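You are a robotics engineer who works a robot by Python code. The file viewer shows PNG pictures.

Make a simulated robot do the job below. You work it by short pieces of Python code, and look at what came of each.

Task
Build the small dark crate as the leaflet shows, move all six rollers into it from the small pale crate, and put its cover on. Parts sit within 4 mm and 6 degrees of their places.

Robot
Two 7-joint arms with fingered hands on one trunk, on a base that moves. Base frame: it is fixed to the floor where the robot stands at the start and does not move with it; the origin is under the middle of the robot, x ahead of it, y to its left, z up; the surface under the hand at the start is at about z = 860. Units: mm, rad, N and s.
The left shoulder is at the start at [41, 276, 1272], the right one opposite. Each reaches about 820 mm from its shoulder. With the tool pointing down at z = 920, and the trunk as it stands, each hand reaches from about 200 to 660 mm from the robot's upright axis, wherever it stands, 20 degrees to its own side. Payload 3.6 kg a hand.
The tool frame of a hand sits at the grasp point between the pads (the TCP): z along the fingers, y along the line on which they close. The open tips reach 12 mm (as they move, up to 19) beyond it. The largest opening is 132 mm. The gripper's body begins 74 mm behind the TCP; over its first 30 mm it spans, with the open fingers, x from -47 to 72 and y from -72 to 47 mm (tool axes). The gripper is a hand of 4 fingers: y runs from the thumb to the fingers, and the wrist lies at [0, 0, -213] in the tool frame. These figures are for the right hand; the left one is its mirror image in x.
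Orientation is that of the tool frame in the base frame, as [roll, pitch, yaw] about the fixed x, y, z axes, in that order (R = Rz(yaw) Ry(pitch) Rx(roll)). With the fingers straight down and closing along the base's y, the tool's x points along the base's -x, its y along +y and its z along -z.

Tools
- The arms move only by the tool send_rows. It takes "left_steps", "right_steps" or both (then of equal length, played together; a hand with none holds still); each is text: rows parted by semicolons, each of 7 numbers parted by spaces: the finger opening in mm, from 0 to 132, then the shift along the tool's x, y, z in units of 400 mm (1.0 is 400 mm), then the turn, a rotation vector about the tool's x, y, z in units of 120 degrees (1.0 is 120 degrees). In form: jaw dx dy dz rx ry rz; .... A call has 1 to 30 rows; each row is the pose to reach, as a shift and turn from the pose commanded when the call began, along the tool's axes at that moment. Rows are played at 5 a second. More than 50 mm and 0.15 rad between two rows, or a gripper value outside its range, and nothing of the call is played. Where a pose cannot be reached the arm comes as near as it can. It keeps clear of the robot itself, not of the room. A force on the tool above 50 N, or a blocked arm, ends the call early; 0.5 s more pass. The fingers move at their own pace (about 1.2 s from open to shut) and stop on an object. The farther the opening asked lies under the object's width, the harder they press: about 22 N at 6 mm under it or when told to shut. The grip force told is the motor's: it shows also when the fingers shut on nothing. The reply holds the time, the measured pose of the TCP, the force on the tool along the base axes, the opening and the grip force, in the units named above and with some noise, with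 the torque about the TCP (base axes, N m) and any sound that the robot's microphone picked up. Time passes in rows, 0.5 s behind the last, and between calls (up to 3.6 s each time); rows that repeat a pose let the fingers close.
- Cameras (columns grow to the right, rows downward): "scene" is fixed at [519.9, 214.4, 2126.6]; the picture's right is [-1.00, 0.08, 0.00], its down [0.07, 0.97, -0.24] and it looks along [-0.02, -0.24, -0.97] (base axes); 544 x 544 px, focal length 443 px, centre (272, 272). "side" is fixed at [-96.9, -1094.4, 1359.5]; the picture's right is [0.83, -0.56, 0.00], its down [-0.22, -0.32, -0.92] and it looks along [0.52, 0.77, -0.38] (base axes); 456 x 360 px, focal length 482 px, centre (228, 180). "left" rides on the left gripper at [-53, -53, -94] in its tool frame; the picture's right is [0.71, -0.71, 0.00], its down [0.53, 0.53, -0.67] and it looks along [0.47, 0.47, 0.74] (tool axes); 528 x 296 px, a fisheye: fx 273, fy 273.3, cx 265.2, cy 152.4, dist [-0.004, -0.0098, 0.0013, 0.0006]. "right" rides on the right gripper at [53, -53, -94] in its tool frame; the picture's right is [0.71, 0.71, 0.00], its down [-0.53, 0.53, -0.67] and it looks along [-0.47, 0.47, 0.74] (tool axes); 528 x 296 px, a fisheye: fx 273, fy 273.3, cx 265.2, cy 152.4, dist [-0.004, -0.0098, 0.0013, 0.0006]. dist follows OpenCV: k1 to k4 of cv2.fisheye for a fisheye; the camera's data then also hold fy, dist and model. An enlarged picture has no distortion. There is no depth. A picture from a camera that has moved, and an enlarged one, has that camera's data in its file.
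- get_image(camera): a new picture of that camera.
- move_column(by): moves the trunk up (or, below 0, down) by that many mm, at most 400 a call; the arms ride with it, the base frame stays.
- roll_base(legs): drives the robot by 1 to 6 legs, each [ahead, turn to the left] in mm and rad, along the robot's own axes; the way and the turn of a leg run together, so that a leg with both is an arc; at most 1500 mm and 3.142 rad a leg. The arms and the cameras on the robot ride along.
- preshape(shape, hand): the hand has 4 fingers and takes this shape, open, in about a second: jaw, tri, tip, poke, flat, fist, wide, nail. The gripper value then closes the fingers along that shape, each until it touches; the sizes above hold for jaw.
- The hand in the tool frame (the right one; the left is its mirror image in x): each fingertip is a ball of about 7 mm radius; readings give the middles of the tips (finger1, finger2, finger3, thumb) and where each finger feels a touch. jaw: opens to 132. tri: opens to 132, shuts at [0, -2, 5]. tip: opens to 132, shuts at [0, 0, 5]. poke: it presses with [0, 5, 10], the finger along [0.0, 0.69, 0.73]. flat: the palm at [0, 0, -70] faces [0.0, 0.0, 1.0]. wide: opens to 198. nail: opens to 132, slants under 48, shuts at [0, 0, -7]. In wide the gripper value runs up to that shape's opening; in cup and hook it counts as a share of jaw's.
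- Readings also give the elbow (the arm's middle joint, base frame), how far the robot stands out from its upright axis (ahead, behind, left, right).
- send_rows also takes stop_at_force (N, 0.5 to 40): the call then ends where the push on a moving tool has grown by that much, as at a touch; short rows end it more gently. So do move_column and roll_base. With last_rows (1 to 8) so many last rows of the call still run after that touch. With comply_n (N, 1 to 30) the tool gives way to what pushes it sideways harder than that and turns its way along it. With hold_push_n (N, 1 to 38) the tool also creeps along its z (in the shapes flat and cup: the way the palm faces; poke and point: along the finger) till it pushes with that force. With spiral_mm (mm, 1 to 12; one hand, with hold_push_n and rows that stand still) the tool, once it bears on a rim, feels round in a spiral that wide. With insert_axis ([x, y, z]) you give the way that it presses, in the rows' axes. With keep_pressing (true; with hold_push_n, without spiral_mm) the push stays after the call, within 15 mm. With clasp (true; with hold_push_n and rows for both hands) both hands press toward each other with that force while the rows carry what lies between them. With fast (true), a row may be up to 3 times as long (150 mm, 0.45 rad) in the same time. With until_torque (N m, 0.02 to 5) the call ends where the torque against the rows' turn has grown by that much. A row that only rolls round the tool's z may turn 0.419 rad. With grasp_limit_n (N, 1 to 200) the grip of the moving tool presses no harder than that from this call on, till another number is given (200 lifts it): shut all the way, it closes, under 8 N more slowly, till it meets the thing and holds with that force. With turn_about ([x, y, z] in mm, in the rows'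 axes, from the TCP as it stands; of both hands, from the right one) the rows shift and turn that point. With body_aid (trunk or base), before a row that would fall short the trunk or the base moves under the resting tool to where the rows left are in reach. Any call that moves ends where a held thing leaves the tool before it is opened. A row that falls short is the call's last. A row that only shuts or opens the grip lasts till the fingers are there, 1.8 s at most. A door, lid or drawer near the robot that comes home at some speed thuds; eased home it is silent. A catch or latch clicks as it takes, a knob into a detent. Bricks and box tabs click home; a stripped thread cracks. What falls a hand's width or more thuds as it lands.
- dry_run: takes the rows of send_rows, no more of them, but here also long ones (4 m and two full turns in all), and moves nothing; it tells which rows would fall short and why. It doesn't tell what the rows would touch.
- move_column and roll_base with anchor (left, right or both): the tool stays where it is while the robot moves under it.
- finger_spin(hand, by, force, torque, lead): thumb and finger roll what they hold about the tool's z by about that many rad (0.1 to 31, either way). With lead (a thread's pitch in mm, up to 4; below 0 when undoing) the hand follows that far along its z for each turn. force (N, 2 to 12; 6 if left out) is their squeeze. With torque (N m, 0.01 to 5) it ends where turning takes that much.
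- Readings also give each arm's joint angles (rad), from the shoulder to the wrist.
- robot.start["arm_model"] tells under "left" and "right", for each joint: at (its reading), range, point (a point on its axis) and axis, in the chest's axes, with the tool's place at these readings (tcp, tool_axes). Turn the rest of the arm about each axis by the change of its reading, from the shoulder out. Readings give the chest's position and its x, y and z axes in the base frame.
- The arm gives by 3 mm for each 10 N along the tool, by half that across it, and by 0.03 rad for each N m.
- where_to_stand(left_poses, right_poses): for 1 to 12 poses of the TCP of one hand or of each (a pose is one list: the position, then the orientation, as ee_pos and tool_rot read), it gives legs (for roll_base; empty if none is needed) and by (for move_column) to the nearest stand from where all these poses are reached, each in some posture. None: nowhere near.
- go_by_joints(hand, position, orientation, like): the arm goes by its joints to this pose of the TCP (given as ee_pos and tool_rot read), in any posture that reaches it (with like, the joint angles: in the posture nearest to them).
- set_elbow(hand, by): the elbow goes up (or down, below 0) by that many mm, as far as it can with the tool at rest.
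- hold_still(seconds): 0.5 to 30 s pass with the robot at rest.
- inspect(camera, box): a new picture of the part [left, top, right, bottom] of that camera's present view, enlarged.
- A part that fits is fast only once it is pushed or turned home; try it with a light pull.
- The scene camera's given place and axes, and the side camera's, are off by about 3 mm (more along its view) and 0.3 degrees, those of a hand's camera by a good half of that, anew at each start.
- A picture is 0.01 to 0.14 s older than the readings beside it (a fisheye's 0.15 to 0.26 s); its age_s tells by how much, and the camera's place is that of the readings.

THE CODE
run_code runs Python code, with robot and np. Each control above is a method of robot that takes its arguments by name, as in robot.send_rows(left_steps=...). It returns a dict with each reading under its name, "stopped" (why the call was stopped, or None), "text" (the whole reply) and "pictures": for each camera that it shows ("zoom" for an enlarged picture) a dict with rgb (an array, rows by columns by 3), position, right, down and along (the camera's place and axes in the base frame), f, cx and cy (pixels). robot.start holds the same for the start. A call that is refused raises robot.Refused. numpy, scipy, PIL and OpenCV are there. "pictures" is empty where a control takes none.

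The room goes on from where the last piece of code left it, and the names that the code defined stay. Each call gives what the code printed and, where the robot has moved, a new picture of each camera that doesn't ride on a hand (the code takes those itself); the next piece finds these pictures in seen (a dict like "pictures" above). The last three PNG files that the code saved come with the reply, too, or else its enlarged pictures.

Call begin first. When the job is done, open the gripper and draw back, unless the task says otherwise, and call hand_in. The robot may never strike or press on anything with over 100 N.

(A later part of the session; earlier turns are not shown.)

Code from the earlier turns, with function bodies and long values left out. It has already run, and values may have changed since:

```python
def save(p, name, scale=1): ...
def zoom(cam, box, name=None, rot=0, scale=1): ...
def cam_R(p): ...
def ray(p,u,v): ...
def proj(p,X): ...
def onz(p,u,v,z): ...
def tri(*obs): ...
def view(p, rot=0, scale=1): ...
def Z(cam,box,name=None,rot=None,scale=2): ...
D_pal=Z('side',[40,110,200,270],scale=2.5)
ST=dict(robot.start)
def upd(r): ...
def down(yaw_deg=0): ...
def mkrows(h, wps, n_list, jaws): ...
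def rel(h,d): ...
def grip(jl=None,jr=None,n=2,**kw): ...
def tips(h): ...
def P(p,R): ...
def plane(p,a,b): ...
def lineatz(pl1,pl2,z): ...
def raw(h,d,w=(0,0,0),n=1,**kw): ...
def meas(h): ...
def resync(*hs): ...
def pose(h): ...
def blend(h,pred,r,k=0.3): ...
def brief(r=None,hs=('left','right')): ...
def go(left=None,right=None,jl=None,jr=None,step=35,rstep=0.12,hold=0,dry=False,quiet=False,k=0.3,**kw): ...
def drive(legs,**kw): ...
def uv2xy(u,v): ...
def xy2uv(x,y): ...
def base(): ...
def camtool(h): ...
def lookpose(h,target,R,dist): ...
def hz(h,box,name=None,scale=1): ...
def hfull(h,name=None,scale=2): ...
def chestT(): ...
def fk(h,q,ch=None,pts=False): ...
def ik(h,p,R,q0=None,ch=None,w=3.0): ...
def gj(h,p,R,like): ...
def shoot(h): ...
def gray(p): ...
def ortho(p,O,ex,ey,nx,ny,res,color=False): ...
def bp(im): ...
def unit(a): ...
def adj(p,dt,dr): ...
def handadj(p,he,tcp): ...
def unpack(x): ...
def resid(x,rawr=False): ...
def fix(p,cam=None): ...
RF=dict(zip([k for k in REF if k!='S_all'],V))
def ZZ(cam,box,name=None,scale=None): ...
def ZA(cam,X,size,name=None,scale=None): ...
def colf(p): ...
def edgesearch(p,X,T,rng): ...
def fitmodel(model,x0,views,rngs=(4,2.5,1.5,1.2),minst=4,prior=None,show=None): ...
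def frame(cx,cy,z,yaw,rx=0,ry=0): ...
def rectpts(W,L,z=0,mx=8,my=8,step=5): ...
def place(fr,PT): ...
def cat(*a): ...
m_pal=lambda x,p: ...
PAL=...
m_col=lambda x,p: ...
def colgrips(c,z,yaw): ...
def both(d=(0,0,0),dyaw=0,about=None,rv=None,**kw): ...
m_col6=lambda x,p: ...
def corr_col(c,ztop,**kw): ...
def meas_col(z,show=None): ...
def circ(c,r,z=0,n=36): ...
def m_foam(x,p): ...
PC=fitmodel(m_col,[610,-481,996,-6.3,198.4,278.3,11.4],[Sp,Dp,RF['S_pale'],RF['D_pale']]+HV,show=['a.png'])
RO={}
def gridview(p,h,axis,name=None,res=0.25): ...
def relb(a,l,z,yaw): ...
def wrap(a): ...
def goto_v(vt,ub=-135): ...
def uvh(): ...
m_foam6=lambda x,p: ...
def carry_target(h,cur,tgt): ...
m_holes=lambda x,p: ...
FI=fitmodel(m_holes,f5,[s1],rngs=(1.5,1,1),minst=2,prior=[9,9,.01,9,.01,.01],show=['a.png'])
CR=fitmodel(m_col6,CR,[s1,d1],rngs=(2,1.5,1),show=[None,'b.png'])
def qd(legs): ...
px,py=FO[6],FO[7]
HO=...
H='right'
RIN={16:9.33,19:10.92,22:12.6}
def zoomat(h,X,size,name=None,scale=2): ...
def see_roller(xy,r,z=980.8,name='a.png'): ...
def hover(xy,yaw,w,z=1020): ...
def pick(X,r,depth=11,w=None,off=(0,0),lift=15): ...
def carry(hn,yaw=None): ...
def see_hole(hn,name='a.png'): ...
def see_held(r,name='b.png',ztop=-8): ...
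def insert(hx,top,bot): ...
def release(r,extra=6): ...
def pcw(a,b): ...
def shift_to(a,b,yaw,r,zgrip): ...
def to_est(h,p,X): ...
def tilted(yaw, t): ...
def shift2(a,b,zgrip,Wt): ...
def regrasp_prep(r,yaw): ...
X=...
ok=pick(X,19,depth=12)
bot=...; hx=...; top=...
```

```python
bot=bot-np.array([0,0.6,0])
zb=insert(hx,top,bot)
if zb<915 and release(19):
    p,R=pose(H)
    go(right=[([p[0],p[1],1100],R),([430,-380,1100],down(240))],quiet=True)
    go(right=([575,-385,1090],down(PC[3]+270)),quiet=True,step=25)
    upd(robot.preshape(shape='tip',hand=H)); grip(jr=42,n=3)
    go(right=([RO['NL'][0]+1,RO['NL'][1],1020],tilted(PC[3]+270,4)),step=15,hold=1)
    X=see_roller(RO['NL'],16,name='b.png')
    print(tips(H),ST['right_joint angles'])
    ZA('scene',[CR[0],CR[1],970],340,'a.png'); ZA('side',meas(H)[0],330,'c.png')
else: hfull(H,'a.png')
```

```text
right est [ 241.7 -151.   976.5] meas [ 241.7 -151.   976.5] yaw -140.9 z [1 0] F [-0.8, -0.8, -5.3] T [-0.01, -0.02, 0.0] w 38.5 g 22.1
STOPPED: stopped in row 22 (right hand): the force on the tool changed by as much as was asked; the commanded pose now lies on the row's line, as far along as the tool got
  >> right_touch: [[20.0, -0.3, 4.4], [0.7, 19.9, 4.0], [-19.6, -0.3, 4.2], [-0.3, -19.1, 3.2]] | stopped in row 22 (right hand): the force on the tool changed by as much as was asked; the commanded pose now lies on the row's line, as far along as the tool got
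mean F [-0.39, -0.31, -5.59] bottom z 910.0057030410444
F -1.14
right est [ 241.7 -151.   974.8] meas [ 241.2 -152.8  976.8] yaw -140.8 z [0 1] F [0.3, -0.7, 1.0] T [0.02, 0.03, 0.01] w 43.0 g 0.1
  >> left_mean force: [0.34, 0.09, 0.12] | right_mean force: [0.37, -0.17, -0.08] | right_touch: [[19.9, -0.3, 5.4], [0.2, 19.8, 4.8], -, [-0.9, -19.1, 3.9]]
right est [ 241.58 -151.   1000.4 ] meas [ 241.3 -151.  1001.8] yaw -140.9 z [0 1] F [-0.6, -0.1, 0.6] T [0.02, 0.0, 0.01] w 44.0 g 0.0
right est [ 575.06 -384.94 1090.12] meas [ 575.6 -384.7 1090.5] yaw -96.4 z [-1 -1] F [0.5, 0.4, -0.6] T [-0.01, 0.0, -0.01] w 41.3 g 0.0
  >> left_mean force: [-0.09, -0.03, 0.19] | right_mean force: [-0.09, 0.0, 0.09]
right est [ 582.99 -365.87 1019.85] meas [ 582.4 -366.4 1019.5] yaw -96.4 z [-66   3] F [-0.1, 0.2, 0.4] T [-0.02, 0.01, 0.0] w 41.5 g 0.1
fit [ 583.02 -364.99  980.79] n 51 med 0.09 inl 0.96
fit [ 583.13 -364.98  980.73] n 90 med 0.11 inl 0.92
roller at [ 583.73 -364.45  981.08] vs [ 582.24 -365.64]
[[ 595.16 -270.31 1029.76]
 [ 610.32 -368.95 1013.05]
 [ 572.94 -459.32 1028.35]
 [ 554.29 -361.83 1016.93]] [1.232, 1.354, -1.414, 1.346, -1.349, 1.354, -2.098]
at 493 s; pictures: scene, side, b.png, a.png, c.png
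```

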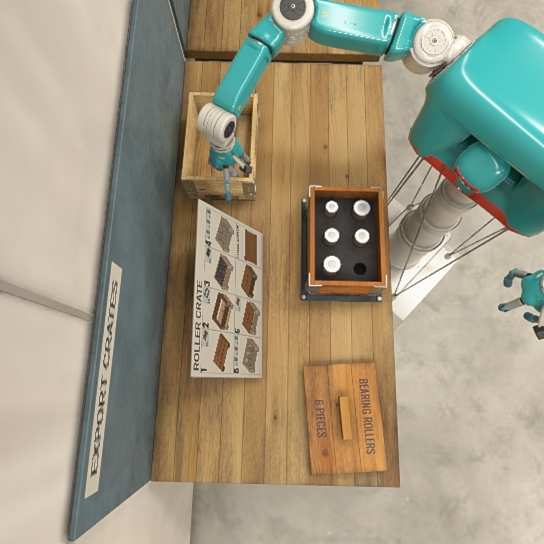

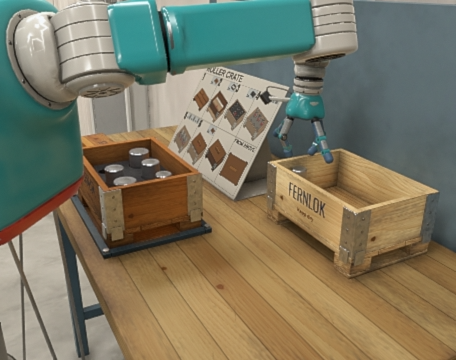

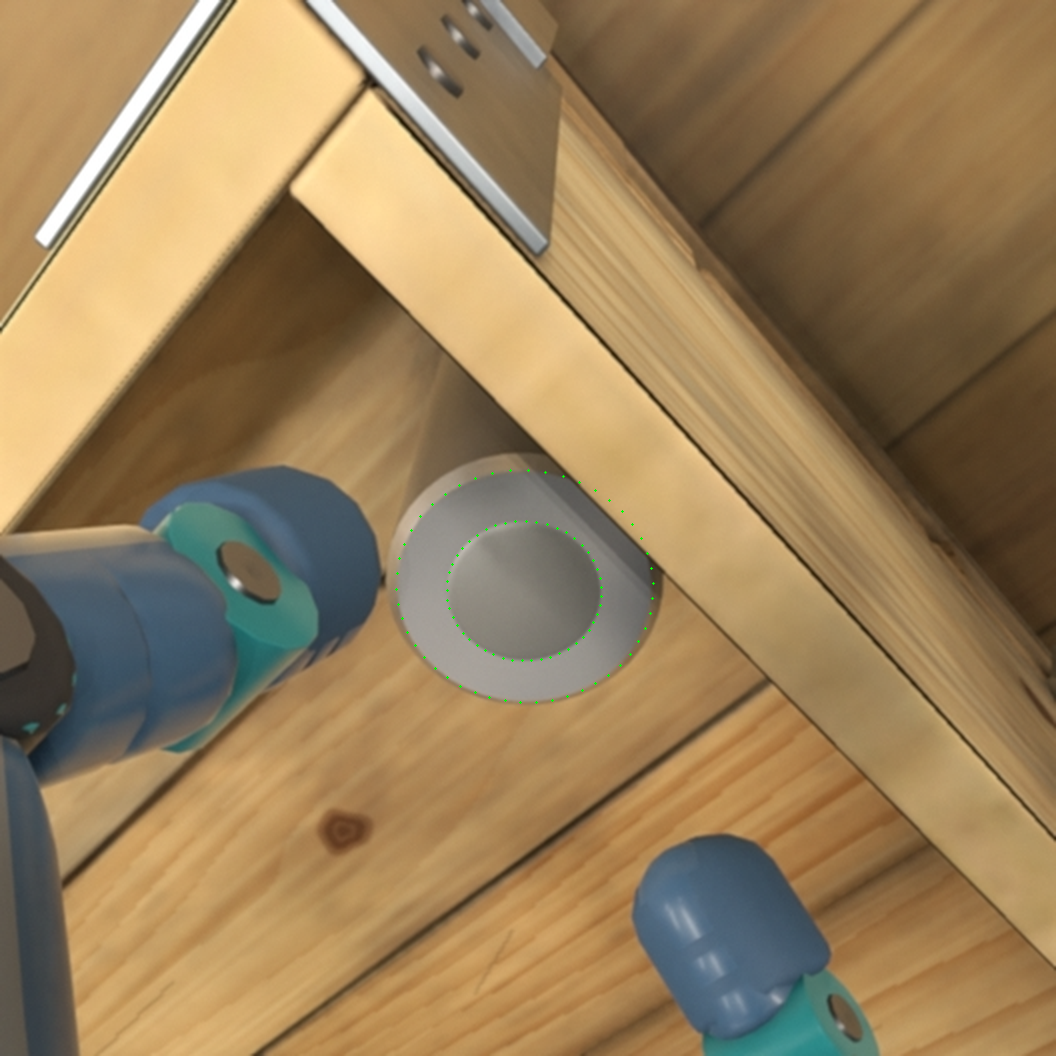

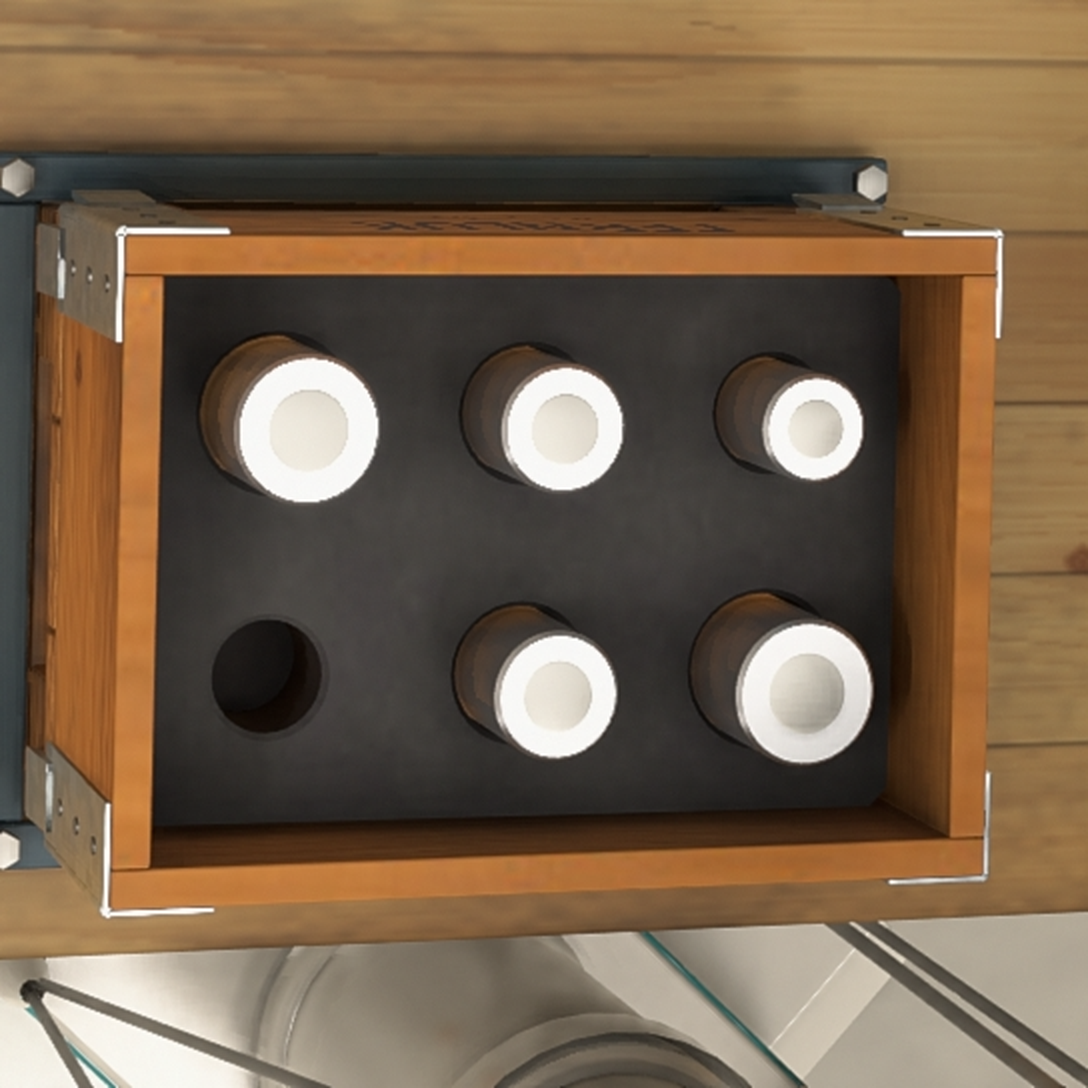

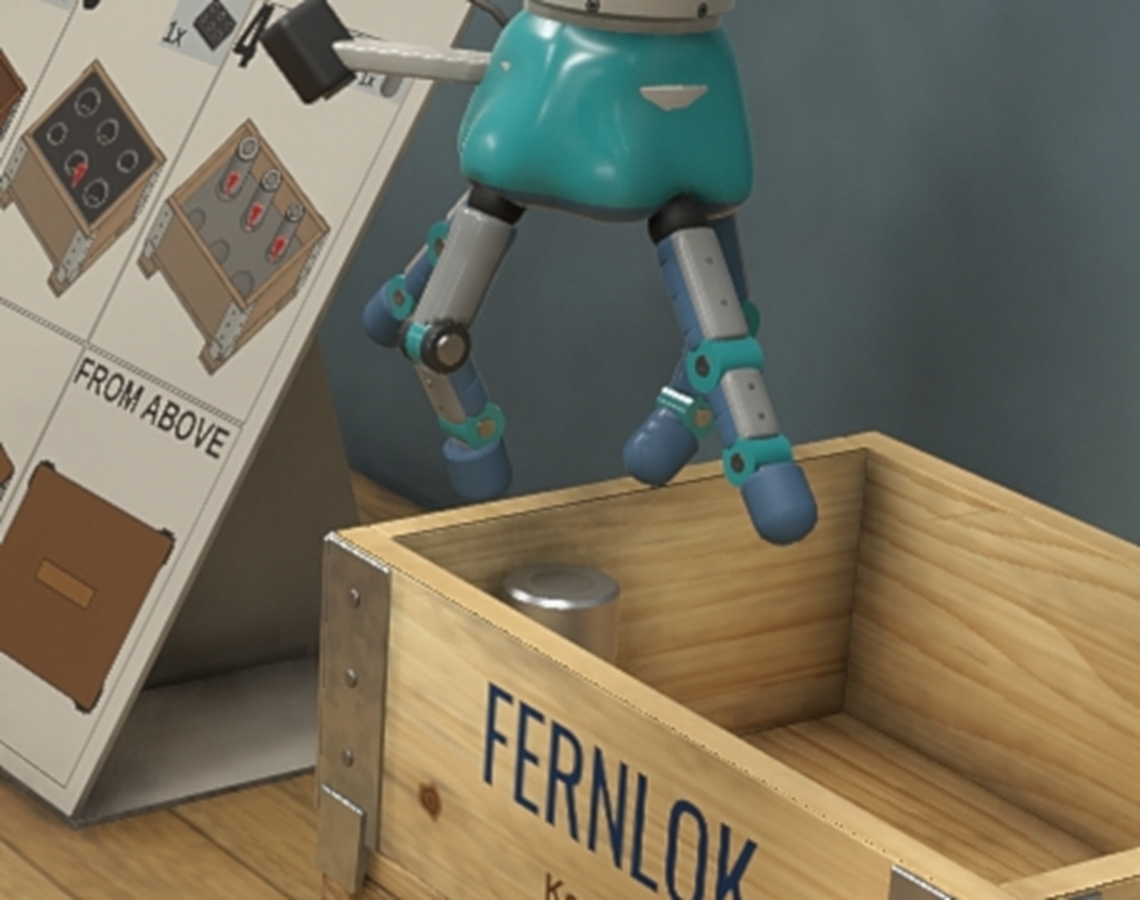

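```python
ok=pick(X,16,depth=10,off=(1.2,-0.3),lift=7)
if ok and ST['right_mean force'][2]<-3.5:
    go(right=rel(H,(3,-8,3)),step=3,k=0,hold=2)
hfull(H,'a.png'); ZA('side',meas(H)[0],260,'b.png')
```

```text
right est [ 584.93 -364.75  975.08] meas [ 585.2 -363.9  975.1] yaw -96.4 z [-66   3] F [-0.4, -0.2, 0.0] T [0.06, 0.0, 0.0] w 41.5 g 0.0
right est [ 584.93 -364.75  975.08] meas [ 585.4 -364.   974.7] yaw -96.4 z [-67   3] F [-0.6, 0.8, -0.1] T [0.0, -0.01, -0.05] w 32.6 g 21.7
  >> left_mean force: [-0.02, -0.01, 0.07] | right_mean force: [-0.64, 0.43, -0.16] | right_touch: [-, [-0.4, 16.1, 4.2], -, [-0.4, -16.5, 4.1]]
[[76.4, -0.5, 4.0], [0.0, 19.8, 2.5], [-82.8, 0.0, 1.4], [-0.7, -19.8, 3.4]]
right est [ 584.93 -364.75  982.08] meas [ 586.2 -364.8  983. ] yaw -96.4 z [-65   4] F [0.1, -0.3, -4.4] T [0.0, 0.02, 0.02] w 32.5 g 22.0
  >> left_mean force: [0.01, 0.0, 0.05] | right_mean force: [0.39, 0.01, -5.23] | right_touch: [-, [-1.6, 15.8, 4.0], -, [-0.7, -16.6, 4.1]]
right est [ 587.93 -372.75  985.08] meas [ 587.8 -372.   986.1] yaw -96.4 z [-65   4] F [-0.4, 0.6, -5.0] T [0.02, -0.01, -0.01] w 32.5 g 21.8
  >> left_mean force: [-0.31, 0.1, -0.09] | right_mean force: [-0.02, -0.02, -5.2] | right_touch: [-, [-1.1, 15.6, 4.2], -, [-0.5, -18.2, 3.9]]
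at 500 s; pictures: scene, side, a.png, b.png
```

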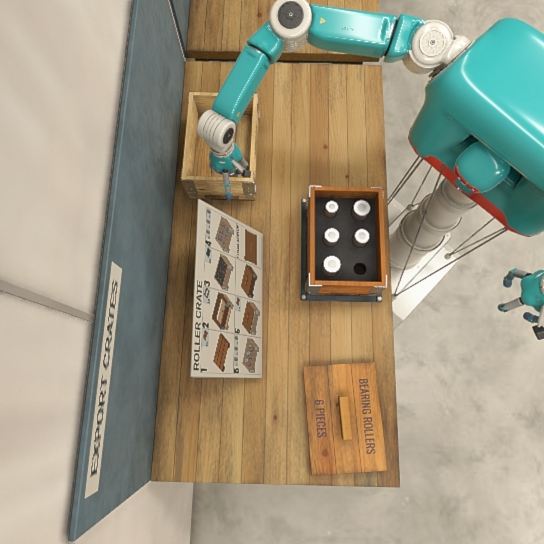

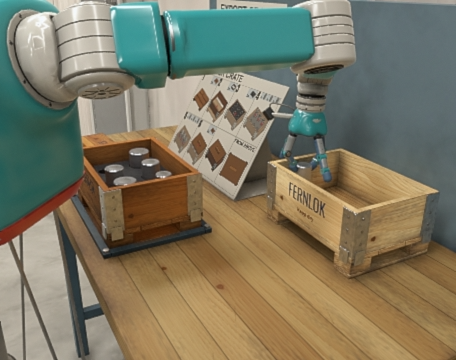

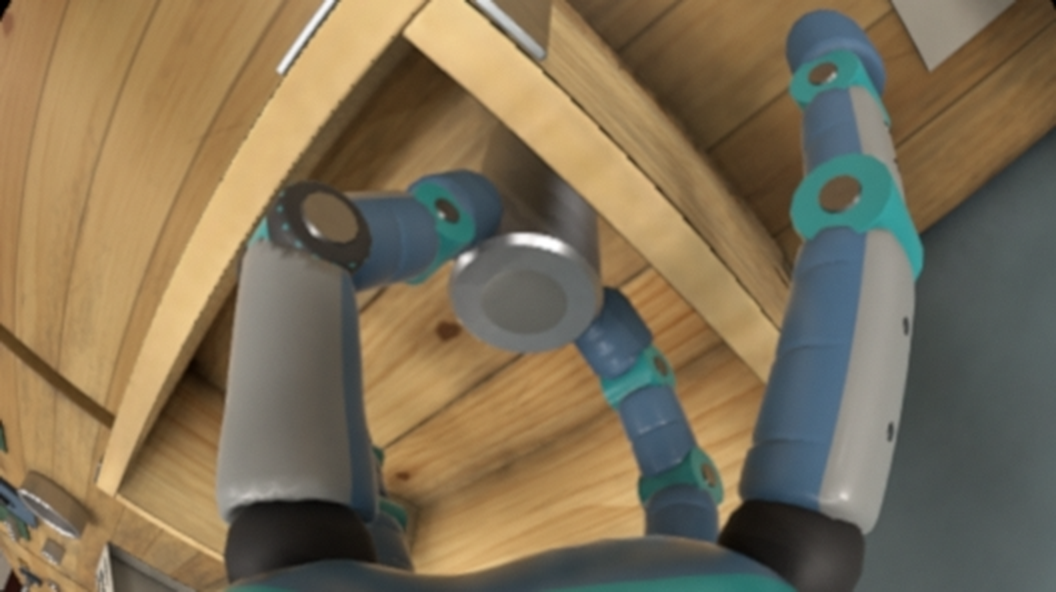

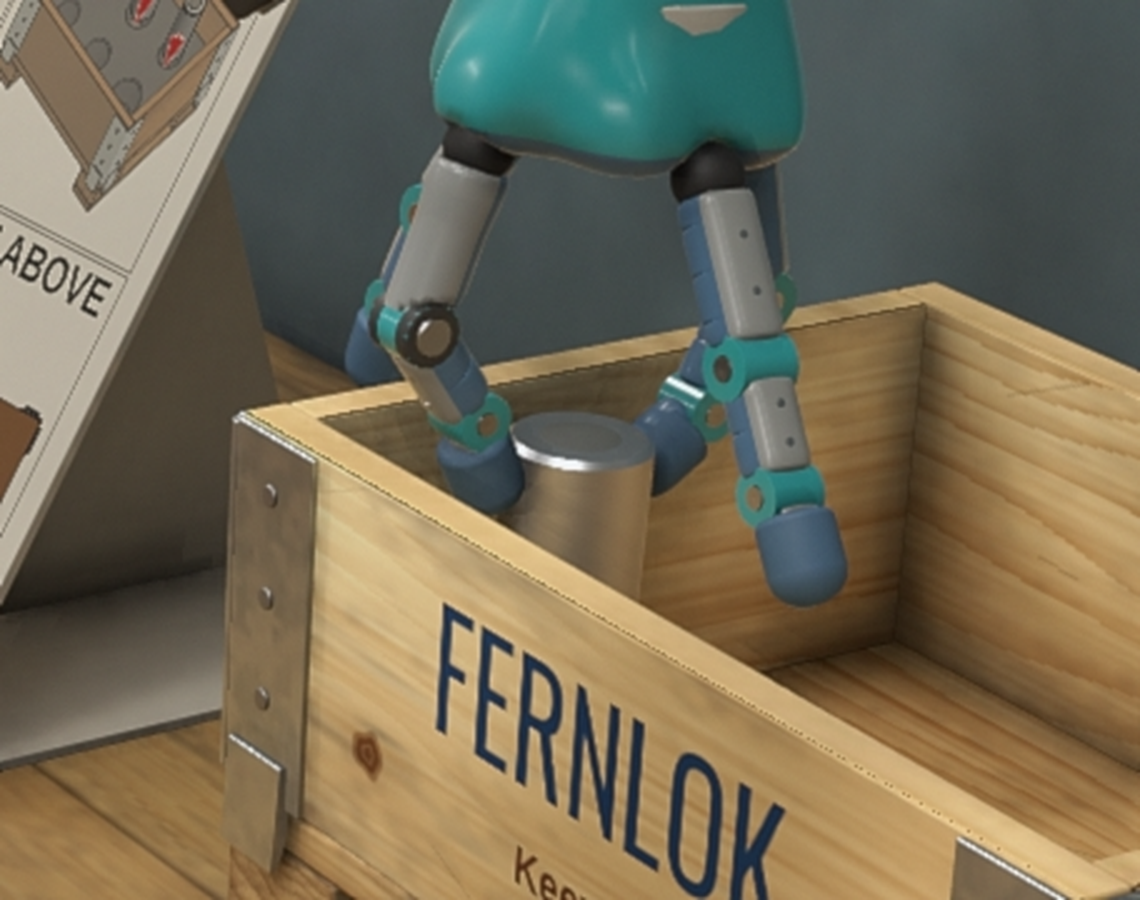

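```python
if shift2(0,0,975.0,5.2):
    X=regrasp_prep(16,PC[3]+225); hfull(H,'b.png')
```

```text
right est [ 609.6  -478.29 1022.24] meas [ 610.4 -477.5 1022.8] yaw -96.4 z [-65   4] F [0.3, 0.6, -6.4] T [0.03, 0.03, 0.01] w 32.5 g 22.2
  >> left_mean force: [0.03, 0.22, -0.28] | right_mean force: [0.04, 0.25, -5.07] | right_touch: [-, [-1.3, 15.3, 4.2], -, [-0.5, -17.3, 4.2]]
right est [ 609.9 -479.9  974.3] meas [ 609.9 -479.9  974.3] yaw -96.4 z [-65   4] F [-0.4, 1.1, -2.2] T [-0.01, -0.06, 0.01] w 32.5 g 22.4
STOPPED: stopped in row 8 (right hand): the force on the tool changed by as much as was asked; the commanded pose now lies on the row's line, as far along as the tool got
  >> right_touch: [-, [-1.0, 16.2, 4.2], -, [-1.8, -16.9, 4.1]] | stopped in row 8 (right hand): the force on the tool changed by as much as was asked; the commanded pose now lies on the row's line, as far along as the tool got
F -1.31
right est [ 609.9  -479.9   973.52] meas [ 607.6 -478.   973.1] yaw -96.4 z [-65   4] F [0.0, 0.4, -0.7] T [0.0, -0.01, -0.01] w 41.9 g 0.0
  >> left_mean force: [-0.17, 0.08, -0.08] | right_mean force: [0.05, 0.1, 0.07]
right est [ 609.54 -479.57  998.  ] meas [ 608.7 -478.8  996.8] yaw -96.4 z [-65   4] F [0.4, -0.6, 0.0] T [0.04, 0.02, 0.01] w 41.9 g 0.0
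right est [ 609.38 -478.9  1054.18] meas [ 610.7 -478.7 1053.4] yaw -141.4 z [-3  5] F [0.6, -0.1, 0.0] T [-0.03, 0.03, -0.03] w 45.2 g 0.0
  >> left_mean force: [0.07, 0.11, 0.02] | right_mean force: [0.07, 0.11, 0.05]
right est [ 609.42 -478.66 1020.6 ] meas [ 609.5 -478.1 1022. ] yaw -141.4 z [-3  5] F [-0.7, 0.9, 0.1] T [0.01, -0.01, 0.03] w 45.9 g 0.0
fit [ 607.5  -479.86  980.79] n 51 med 0.13 inl 0.90
fit [ 607.47 -479.99  980.79] n 95 med 0.13 inl 0.93
roller at [ 607.38 -480.55  979.39] vs [ 609.38 -478.9 ]
at 523 s; pictures: scene, side, c.png, a.png, b.png
```

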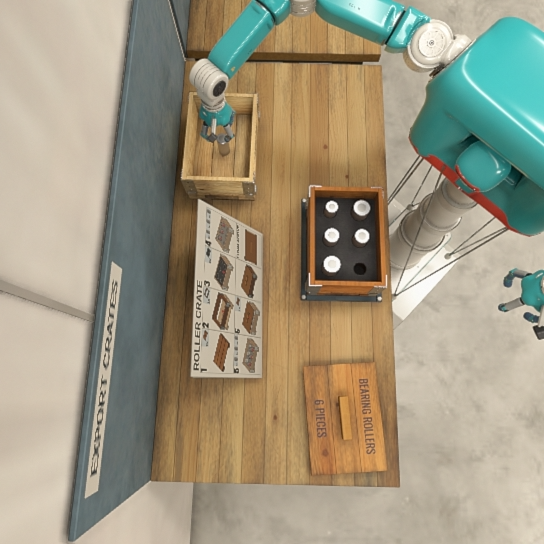

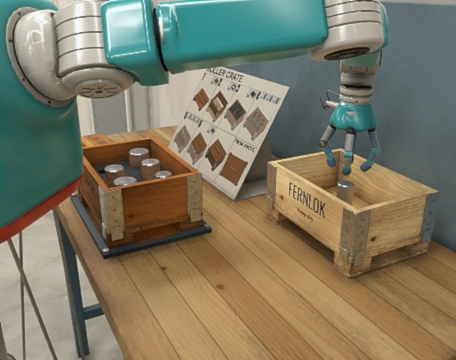

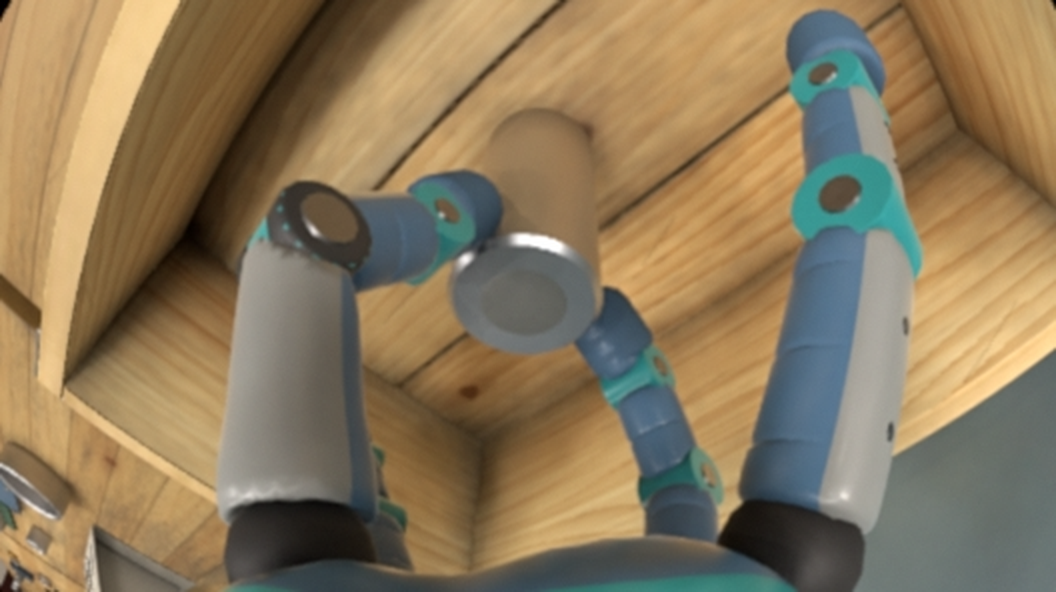

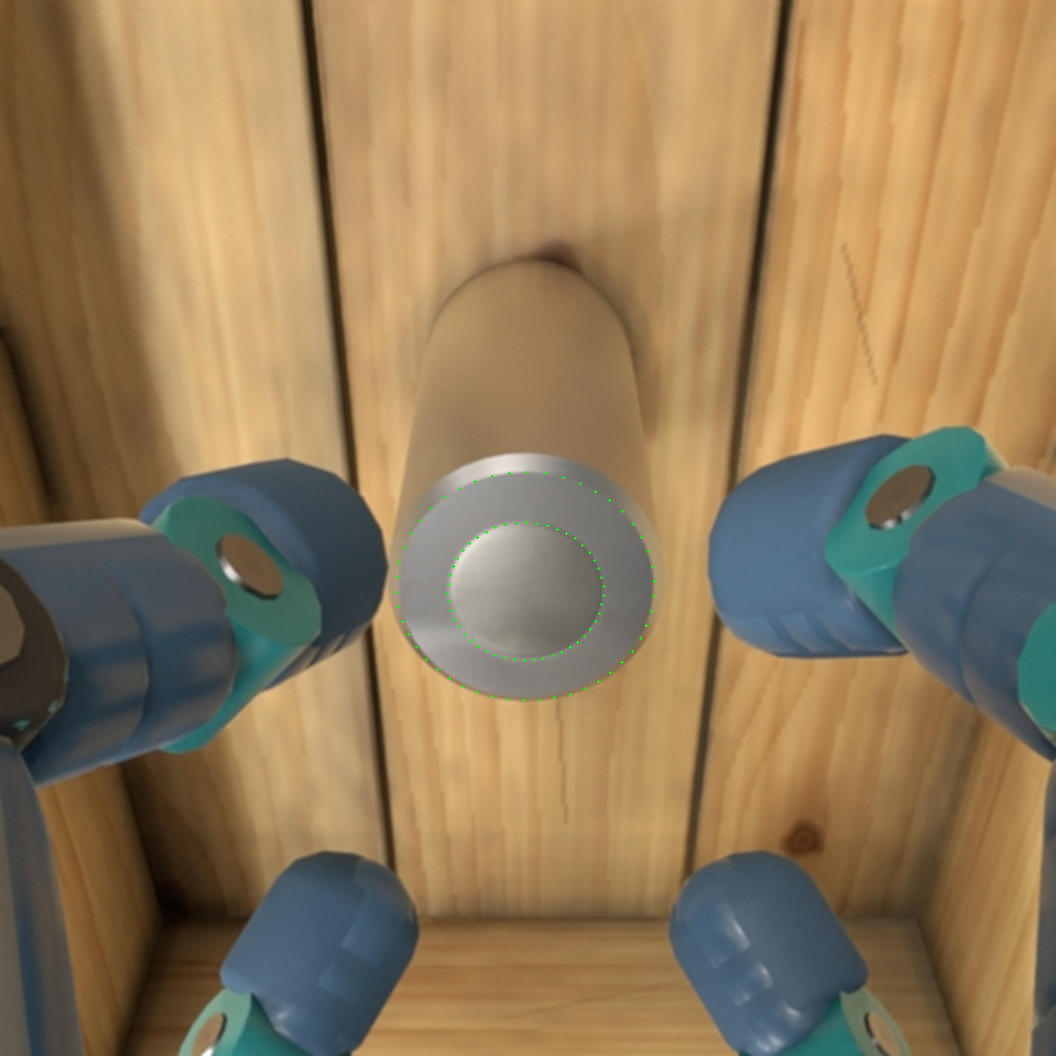

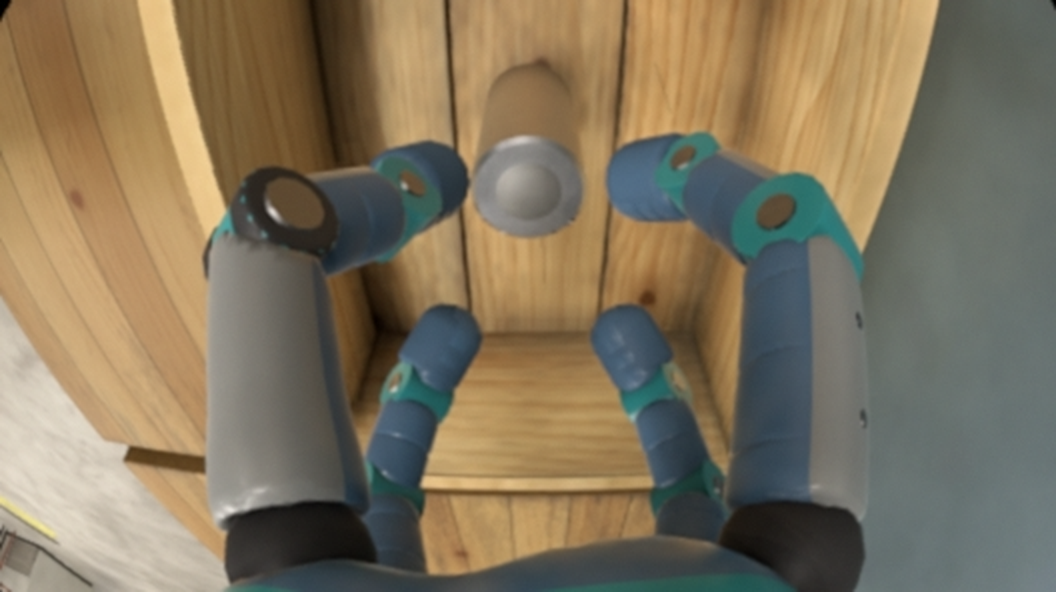

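```python
X[2]=980.0
ok=pick(X,16,depth=12)
if ok and ST['right_mean force'][2]<-3.5:
    carry('nl'); hx=see_hole('nl'); top,bot=see_held(16,ztop=-8)
else: hfull(H,'a.png')
```

```text
right est [ 607.38 -480.55  972.  ] meas [ 608.3 -479.7  971.6] yaw -141.3 z [-4  4] F [-0.4, 1.3, -0.3] T [0.0, 0.03, 0.0] w 45.9 g 0.0
right est [ 607.38 -480.55  972.  ] meas [ 608.2 -479.7  970.1] yaw -141.3 z [-4  4] F [-0.5, 0.4, -0.6] T [-0.02, 0.0, -0.01] w 31.6 g 14.8
  >> left_mean force: [-0.03, 0.05, 0.06] | right_mean force: [-0.41, -0.03, 0.24] | right_touch: [[14.7, 0.1, 5.0], [-0.2, 17.3, 4.5], [-17.0, 0.0, 4.7], [0.7, -16.8, 4.1]]
[[19.9, -0.2, 4.5], [-0.1, 20.1, 5.6], [-20.7, 0.0, 4.9], [-0.4, -21.2, 3.6]]
right est [ 607.38 -480.55  987.  ] meas [ 607.8 -481.   985.1] yaw -141.3 z [-4  4] F [0.5, -0.3, -5.1] T [0.0, 0.02, 0.05] w 31.7 g 22.2
  >> left_mean force: [0.26, -0.08, -0.02] | right_mean force: [-0.13, -0.01, -5.21] | right_touch: [[15.7, 0.0, 4.1], [0.1, 17.3, 5.1], [-17.1, -0.2, 4.9], [-0.3, -17.3, 4.4]]
right est [ 251.63  -70.23 1075.45] meas [ 251.8  -70.4 1076.5] yaw -140.9 z [-4  3] F [0.1, 0.4, -3.8] T [-0.05, -0.01, 0.01] w 31.7 g 21.6
  >> left_mean force: [0.07, -0.16, -0.21] | right_mean force: [-0.33, 0.01, -4.92] | right_touch: [[17.1, -0.2, 3.7], [-0.2, 16.7, 4.7], [-17.2, -0.2, 5.3], [-0.3, -16.9, 4.0]]
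fit [250.41 -68.56 950.29   1.93   1.54] n 92 med 0.08 inl 0.99
score 80 hole at [250.25 -68.39 949.24] vs [251.56 -70.16 950.3 ]
fit [ 250.89  -69.2  1084.69    0.54    0.37] n 128 med 0.05 inl 0.96
held top [-0.91  1.2   8.19] bottom [ -1.39   1.89 -66.11]
at 540 s; pictures: scene, side, a.png, b.png
```

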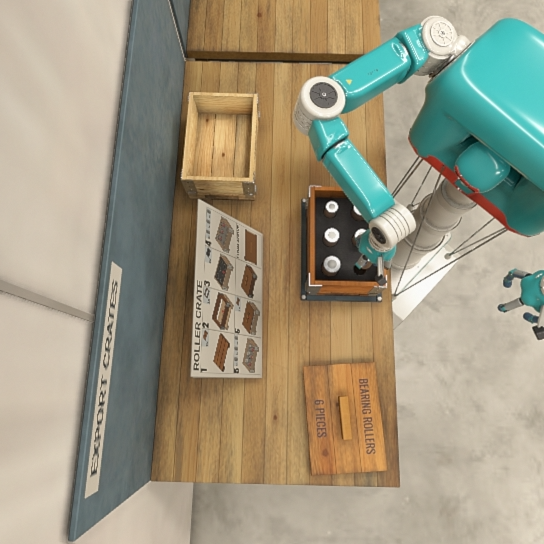

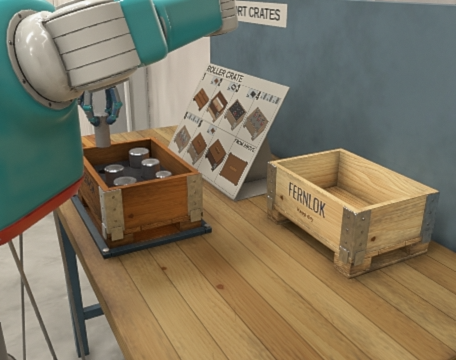

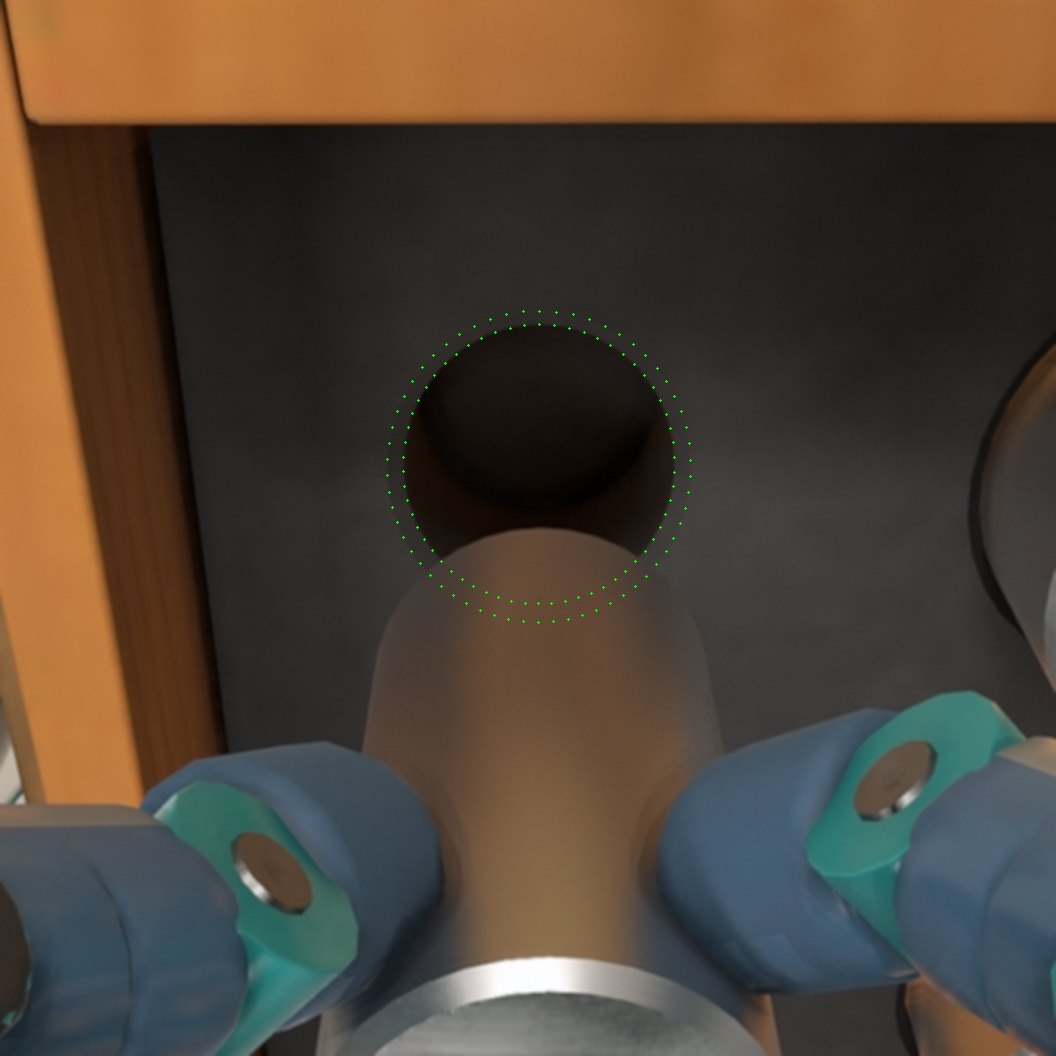

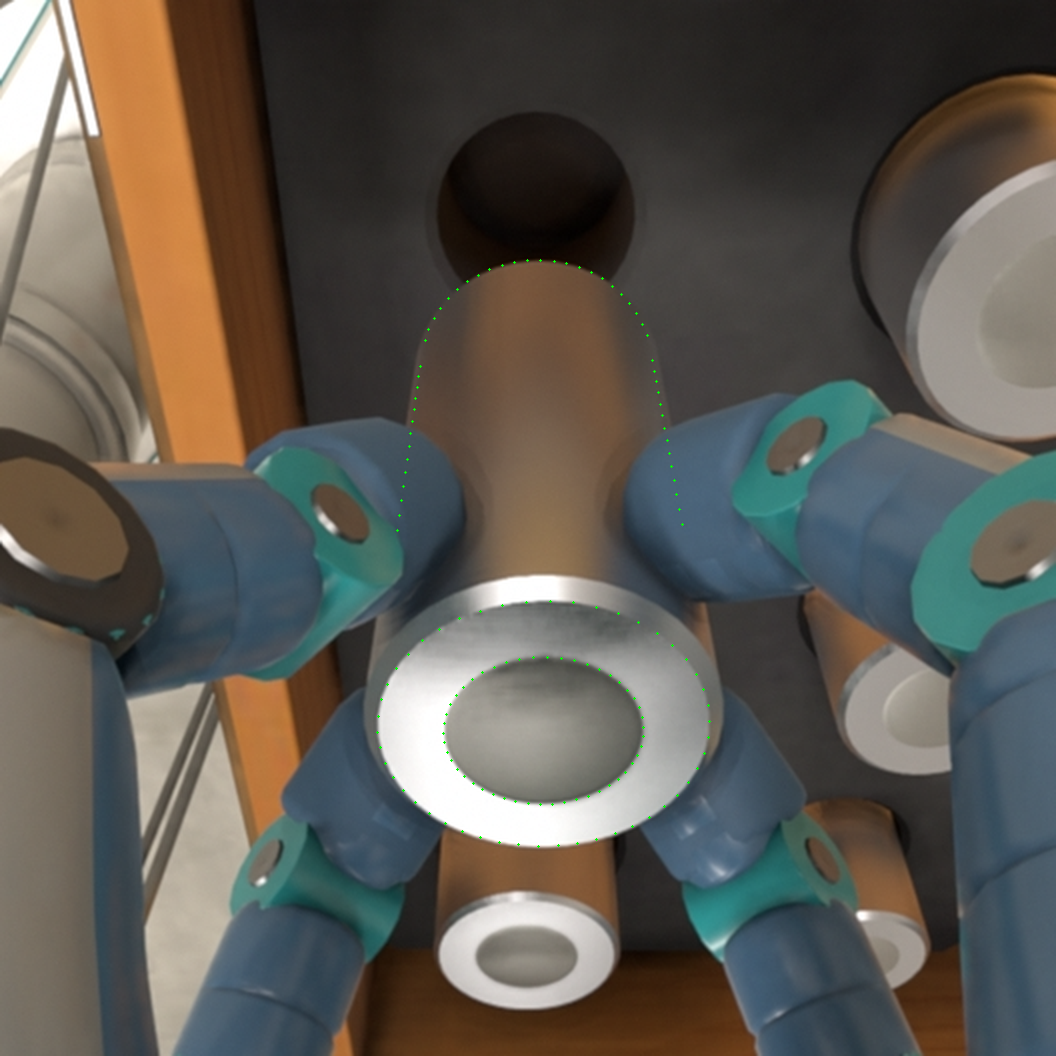

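```python
top=top-np.array([0,0.5,0]); bot=bot-np.array([0,0.9,0])
zb=insert(hx,top,bot)
if zb<915 and release(16,extra=9):
    p,R=pose(H)
    go(right=[([p[0],p[1],1120],R),([380,-420,1200],down(180))],quiet=True)
    s1=ZA('scene',[CR[0],CR[1],970],340); d1=ZA('side',[CR[0],CR[1],970],300)
    frN=frame(PAL[0],PAL[1],0,PAL[3]); RF6={}
    for n,(a,b,r) in dict(fl=(1,1,22),fm=(1,0,19),fr=(1,-1,16),nl=(-1,1,16),nm=(-1,0,19),nr=(-1,-1,22)).items():
        nom=frN[0]+frN[1].apply([a*px,b*py,0])
        m=lambda x,p: cat(circ(x[:2],r-0.5,x[2]),circ(x[:2],RIN[r],x[2]))
        x=fitmodel(m,[HO[n][0],HO[n][1],986],[s1,d1],rngs=(2,1.2,.8),prior=[9,9,3]); RF6[n]=x
        print(n,'off nominal',x[:2]-nom[:2],'top z',round(x[2],1))
    CR=fitmodel(m_col6,CR,[s1,d1],rngs=(2,1.5,1))
    save(s1,'a.png'); save(d1,'b.png')
else: hfull(H,'a.png')
```

```text
right est [252.  -68.3 976.1] meas [252.  -68.3 976.1] yaw -140.9 z [-4  3] F [0.2, 0.8, -2.6] T [0.01, -0.04, 0.0] w 32.2 g 22.8
STOPPED: stopped in row 23 (right hand): the force on the tool changed by as much as was asked; the commanded pose now lies on the row's line, as far along as the tool got
  >> right_touch: [[17.1, 0.5, 4.5], [-0.1, 16.9, 3.4], [-17.3, -0.5, 4.2], [-0.2, -16.7, 3.9]] | stopped in row 23 (right hand): the force on the tool changed by as much as was asked; the commanded pose now lies on the row's line, as far along as the tool got
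mean F [0.34, 0.28, -2.42] bottom z 909.9931778322192
F 1.6
right est [252.   -68.3  974.27] meas [250.  -68.8 975.1] yaw -140.9 z [-4  3] F [-0.4, 0.4, 0.9] T [0.01, 0.03, 0.0] w 41.7 g 0.0
  >> left_mean force: [-0.18, -0.06, -0.27] | right_mean force: [0.33, 0.1, -0.19]
right est [252.12 -68.15 999.1 ] meas [252.4 -67.8 998.7] yaw -140.9 z [-4  3] F [-0.2, 0.3, 0.3] T [0.01, 0.0, 0.01] w 42.7 g 0.0
fit [332.9  -79.49 986.61] n 134 med 0.12 inl 0.98
fl off nominal [-0.08 -2.25] top z 986.6
fit [ 324.26 -160.42  986.59] n 138 med 0.12 inl 0.99
fm off nominal [-0.58 -2.  ] top z 986.6
fit [ 315.04 -242.02  986.6 ] n 140 med 0.15 inl 0.98
fr off nominal [-1.65 -2.42] top z 986.6
fit [251.69 -69.55 986.59] n 134 med 0.11 inl 0.99
nl off nominal [-0.15 -0.46] top z 986.6
fit [ 242.91 -151.65  986.59] n 132 med 0.08 inl 0.98
nm off nominal [-0.78 -1.38] top z 986.6
fit [ 233.52 -232.57  986.55] n 137 med 0.08 inl 0.99
nr off nominal [-2.03 -1.12] top z 986.5
fit [ 284.89 -154.73  996.24   -5.84    0.02    0.02] n 535 med 0.10 inl 0.98
at 561 s; pictures: scene, side, a.png, b.png
```

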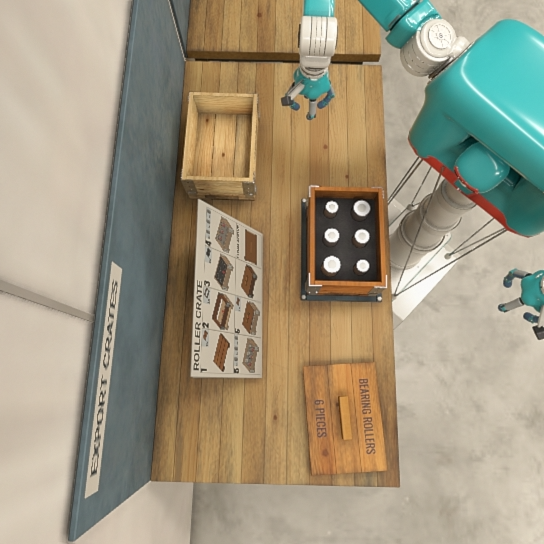

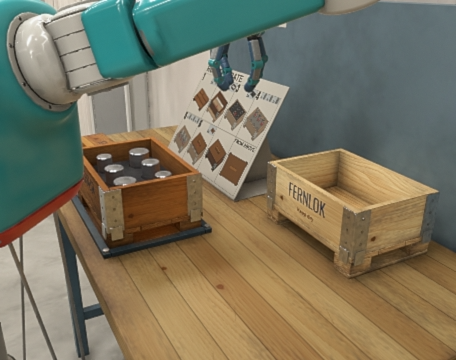

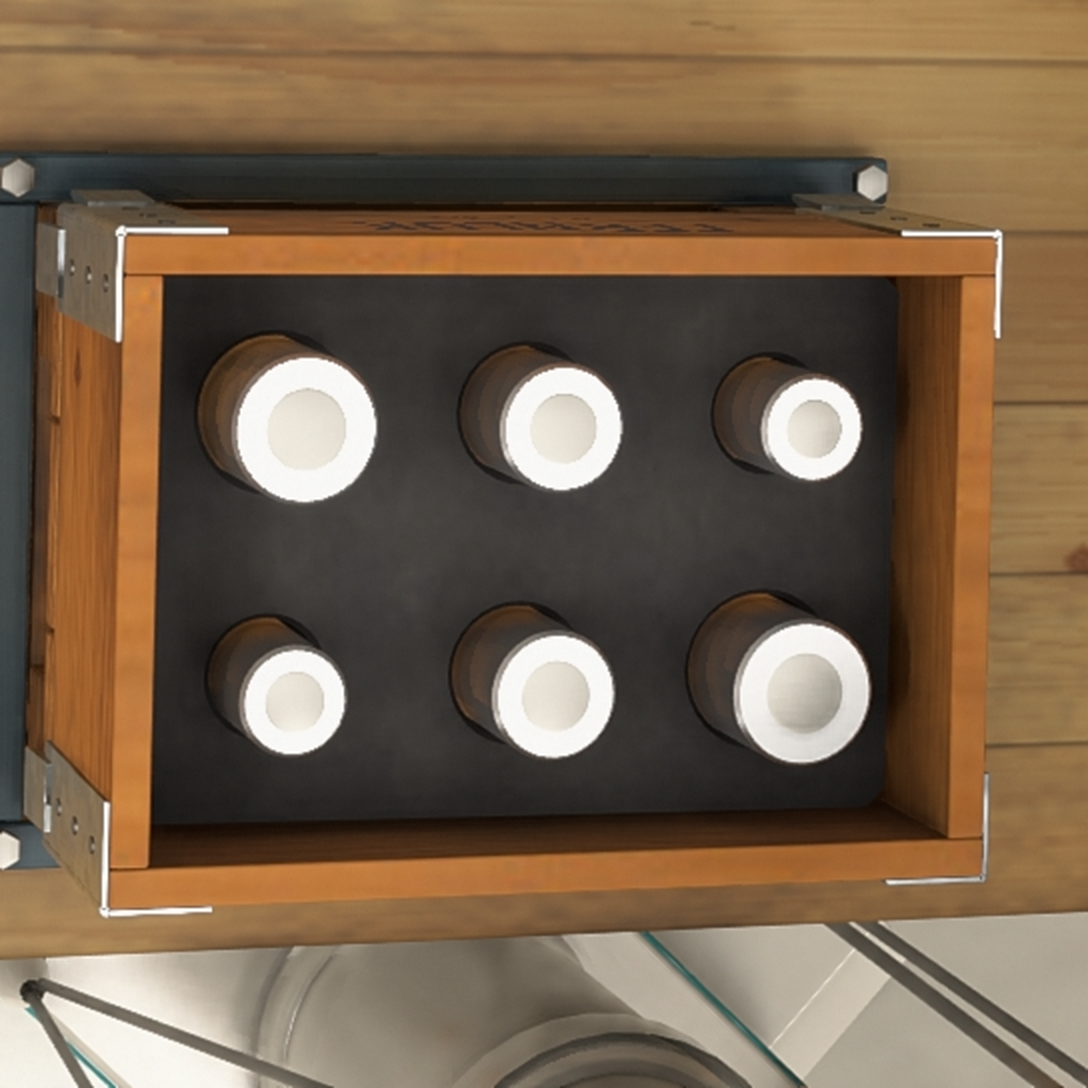

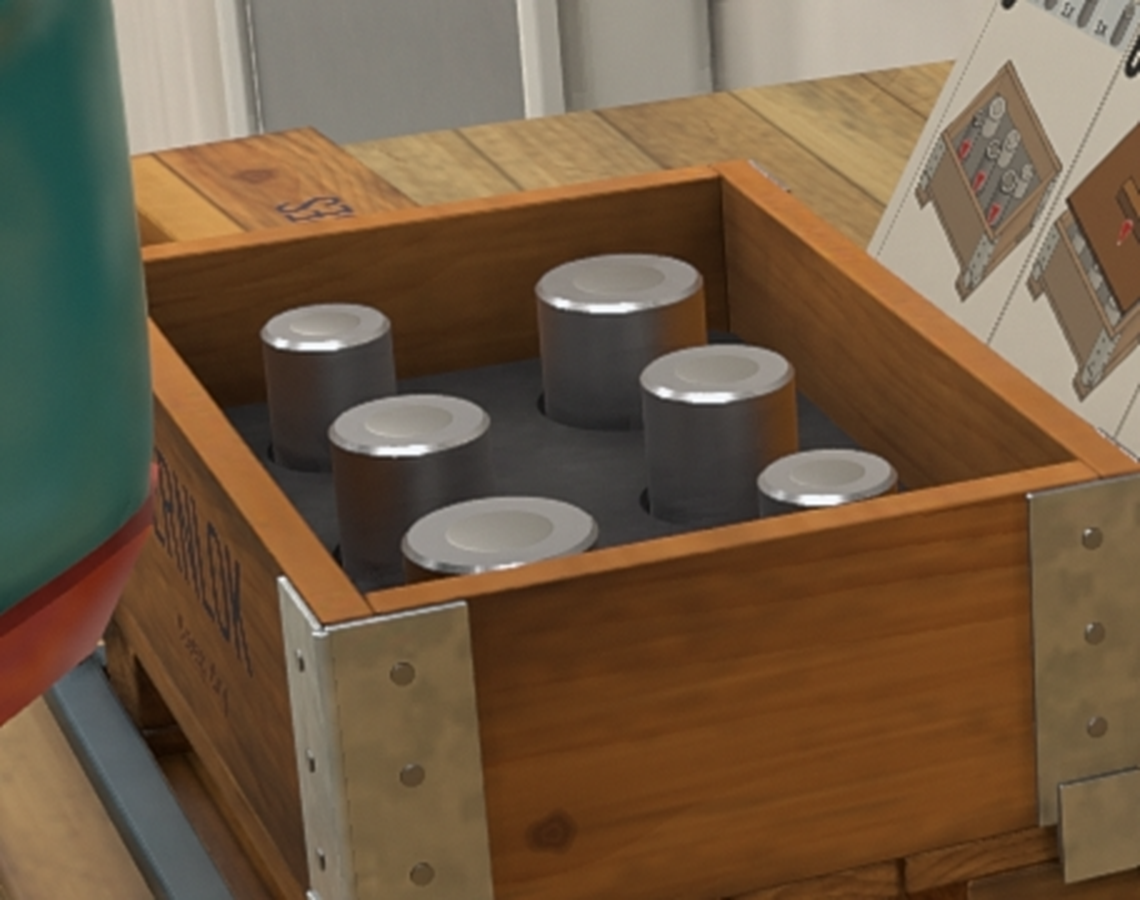

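```python
P2=fitmodel(m_pal,PAL,[RF['S_pal'],RF['D_pal']],rngs=(1.5,1,1))
Sp_=RF['S_pal']
B=np.array([onz(Sp_,*uv,880.5) for uv in [(118.5,191),(993,196.5),(979,850),(101,880)]]); print(B,B.mean(0))
print(tri((Sp_,101,880),(fix(dict(D_pal),'side'),308,472)))
# has the pallet moved? compare its visible edges before and now
Sn=ZZ('scene',[285,190,400,310]); 
a=Sp_['rgb'][150:950,40:240]; b=Sn['rgb'][150:950,40:240]
Dn=ZZ('side',[60,160,200,270])
save(np.hstack([a,b]),'a.png',1.3)
save(np.vstack([RF['D_pal']['rgb'][450:900,250:1140],Dn['rgb'][450:900,250:1140]]),'b.png',1.2)
fh=fitmodel(m_holes,FI,[s1],rngs=(1.5,1,.7),minst=2,prior=[9,9,.01,9,.01,.01])
```

```text
fit [ 284.29 -154.34  906.46   -5.71  198.34  277.79] n 249 med 0.13 inl 0.87
[[ 407.46  -17.31  880.5 ]
 [ 377.66 -311.69  880.5 ]
 [ 161.5  -290.06  880.5 ]
 [ 191.97    4.94  880.5 ]] [ 284.65 -153.53  880.5 ]
(array([191.45,   4.69, 878.84]), array([0.09, 0.09]))
fit [ 284.36 -154.77  950.3  -186.38    0.     -0.  ] n 148 med 0.11 inl 0.87
at 561 s; pictures: a.png, b.png
```

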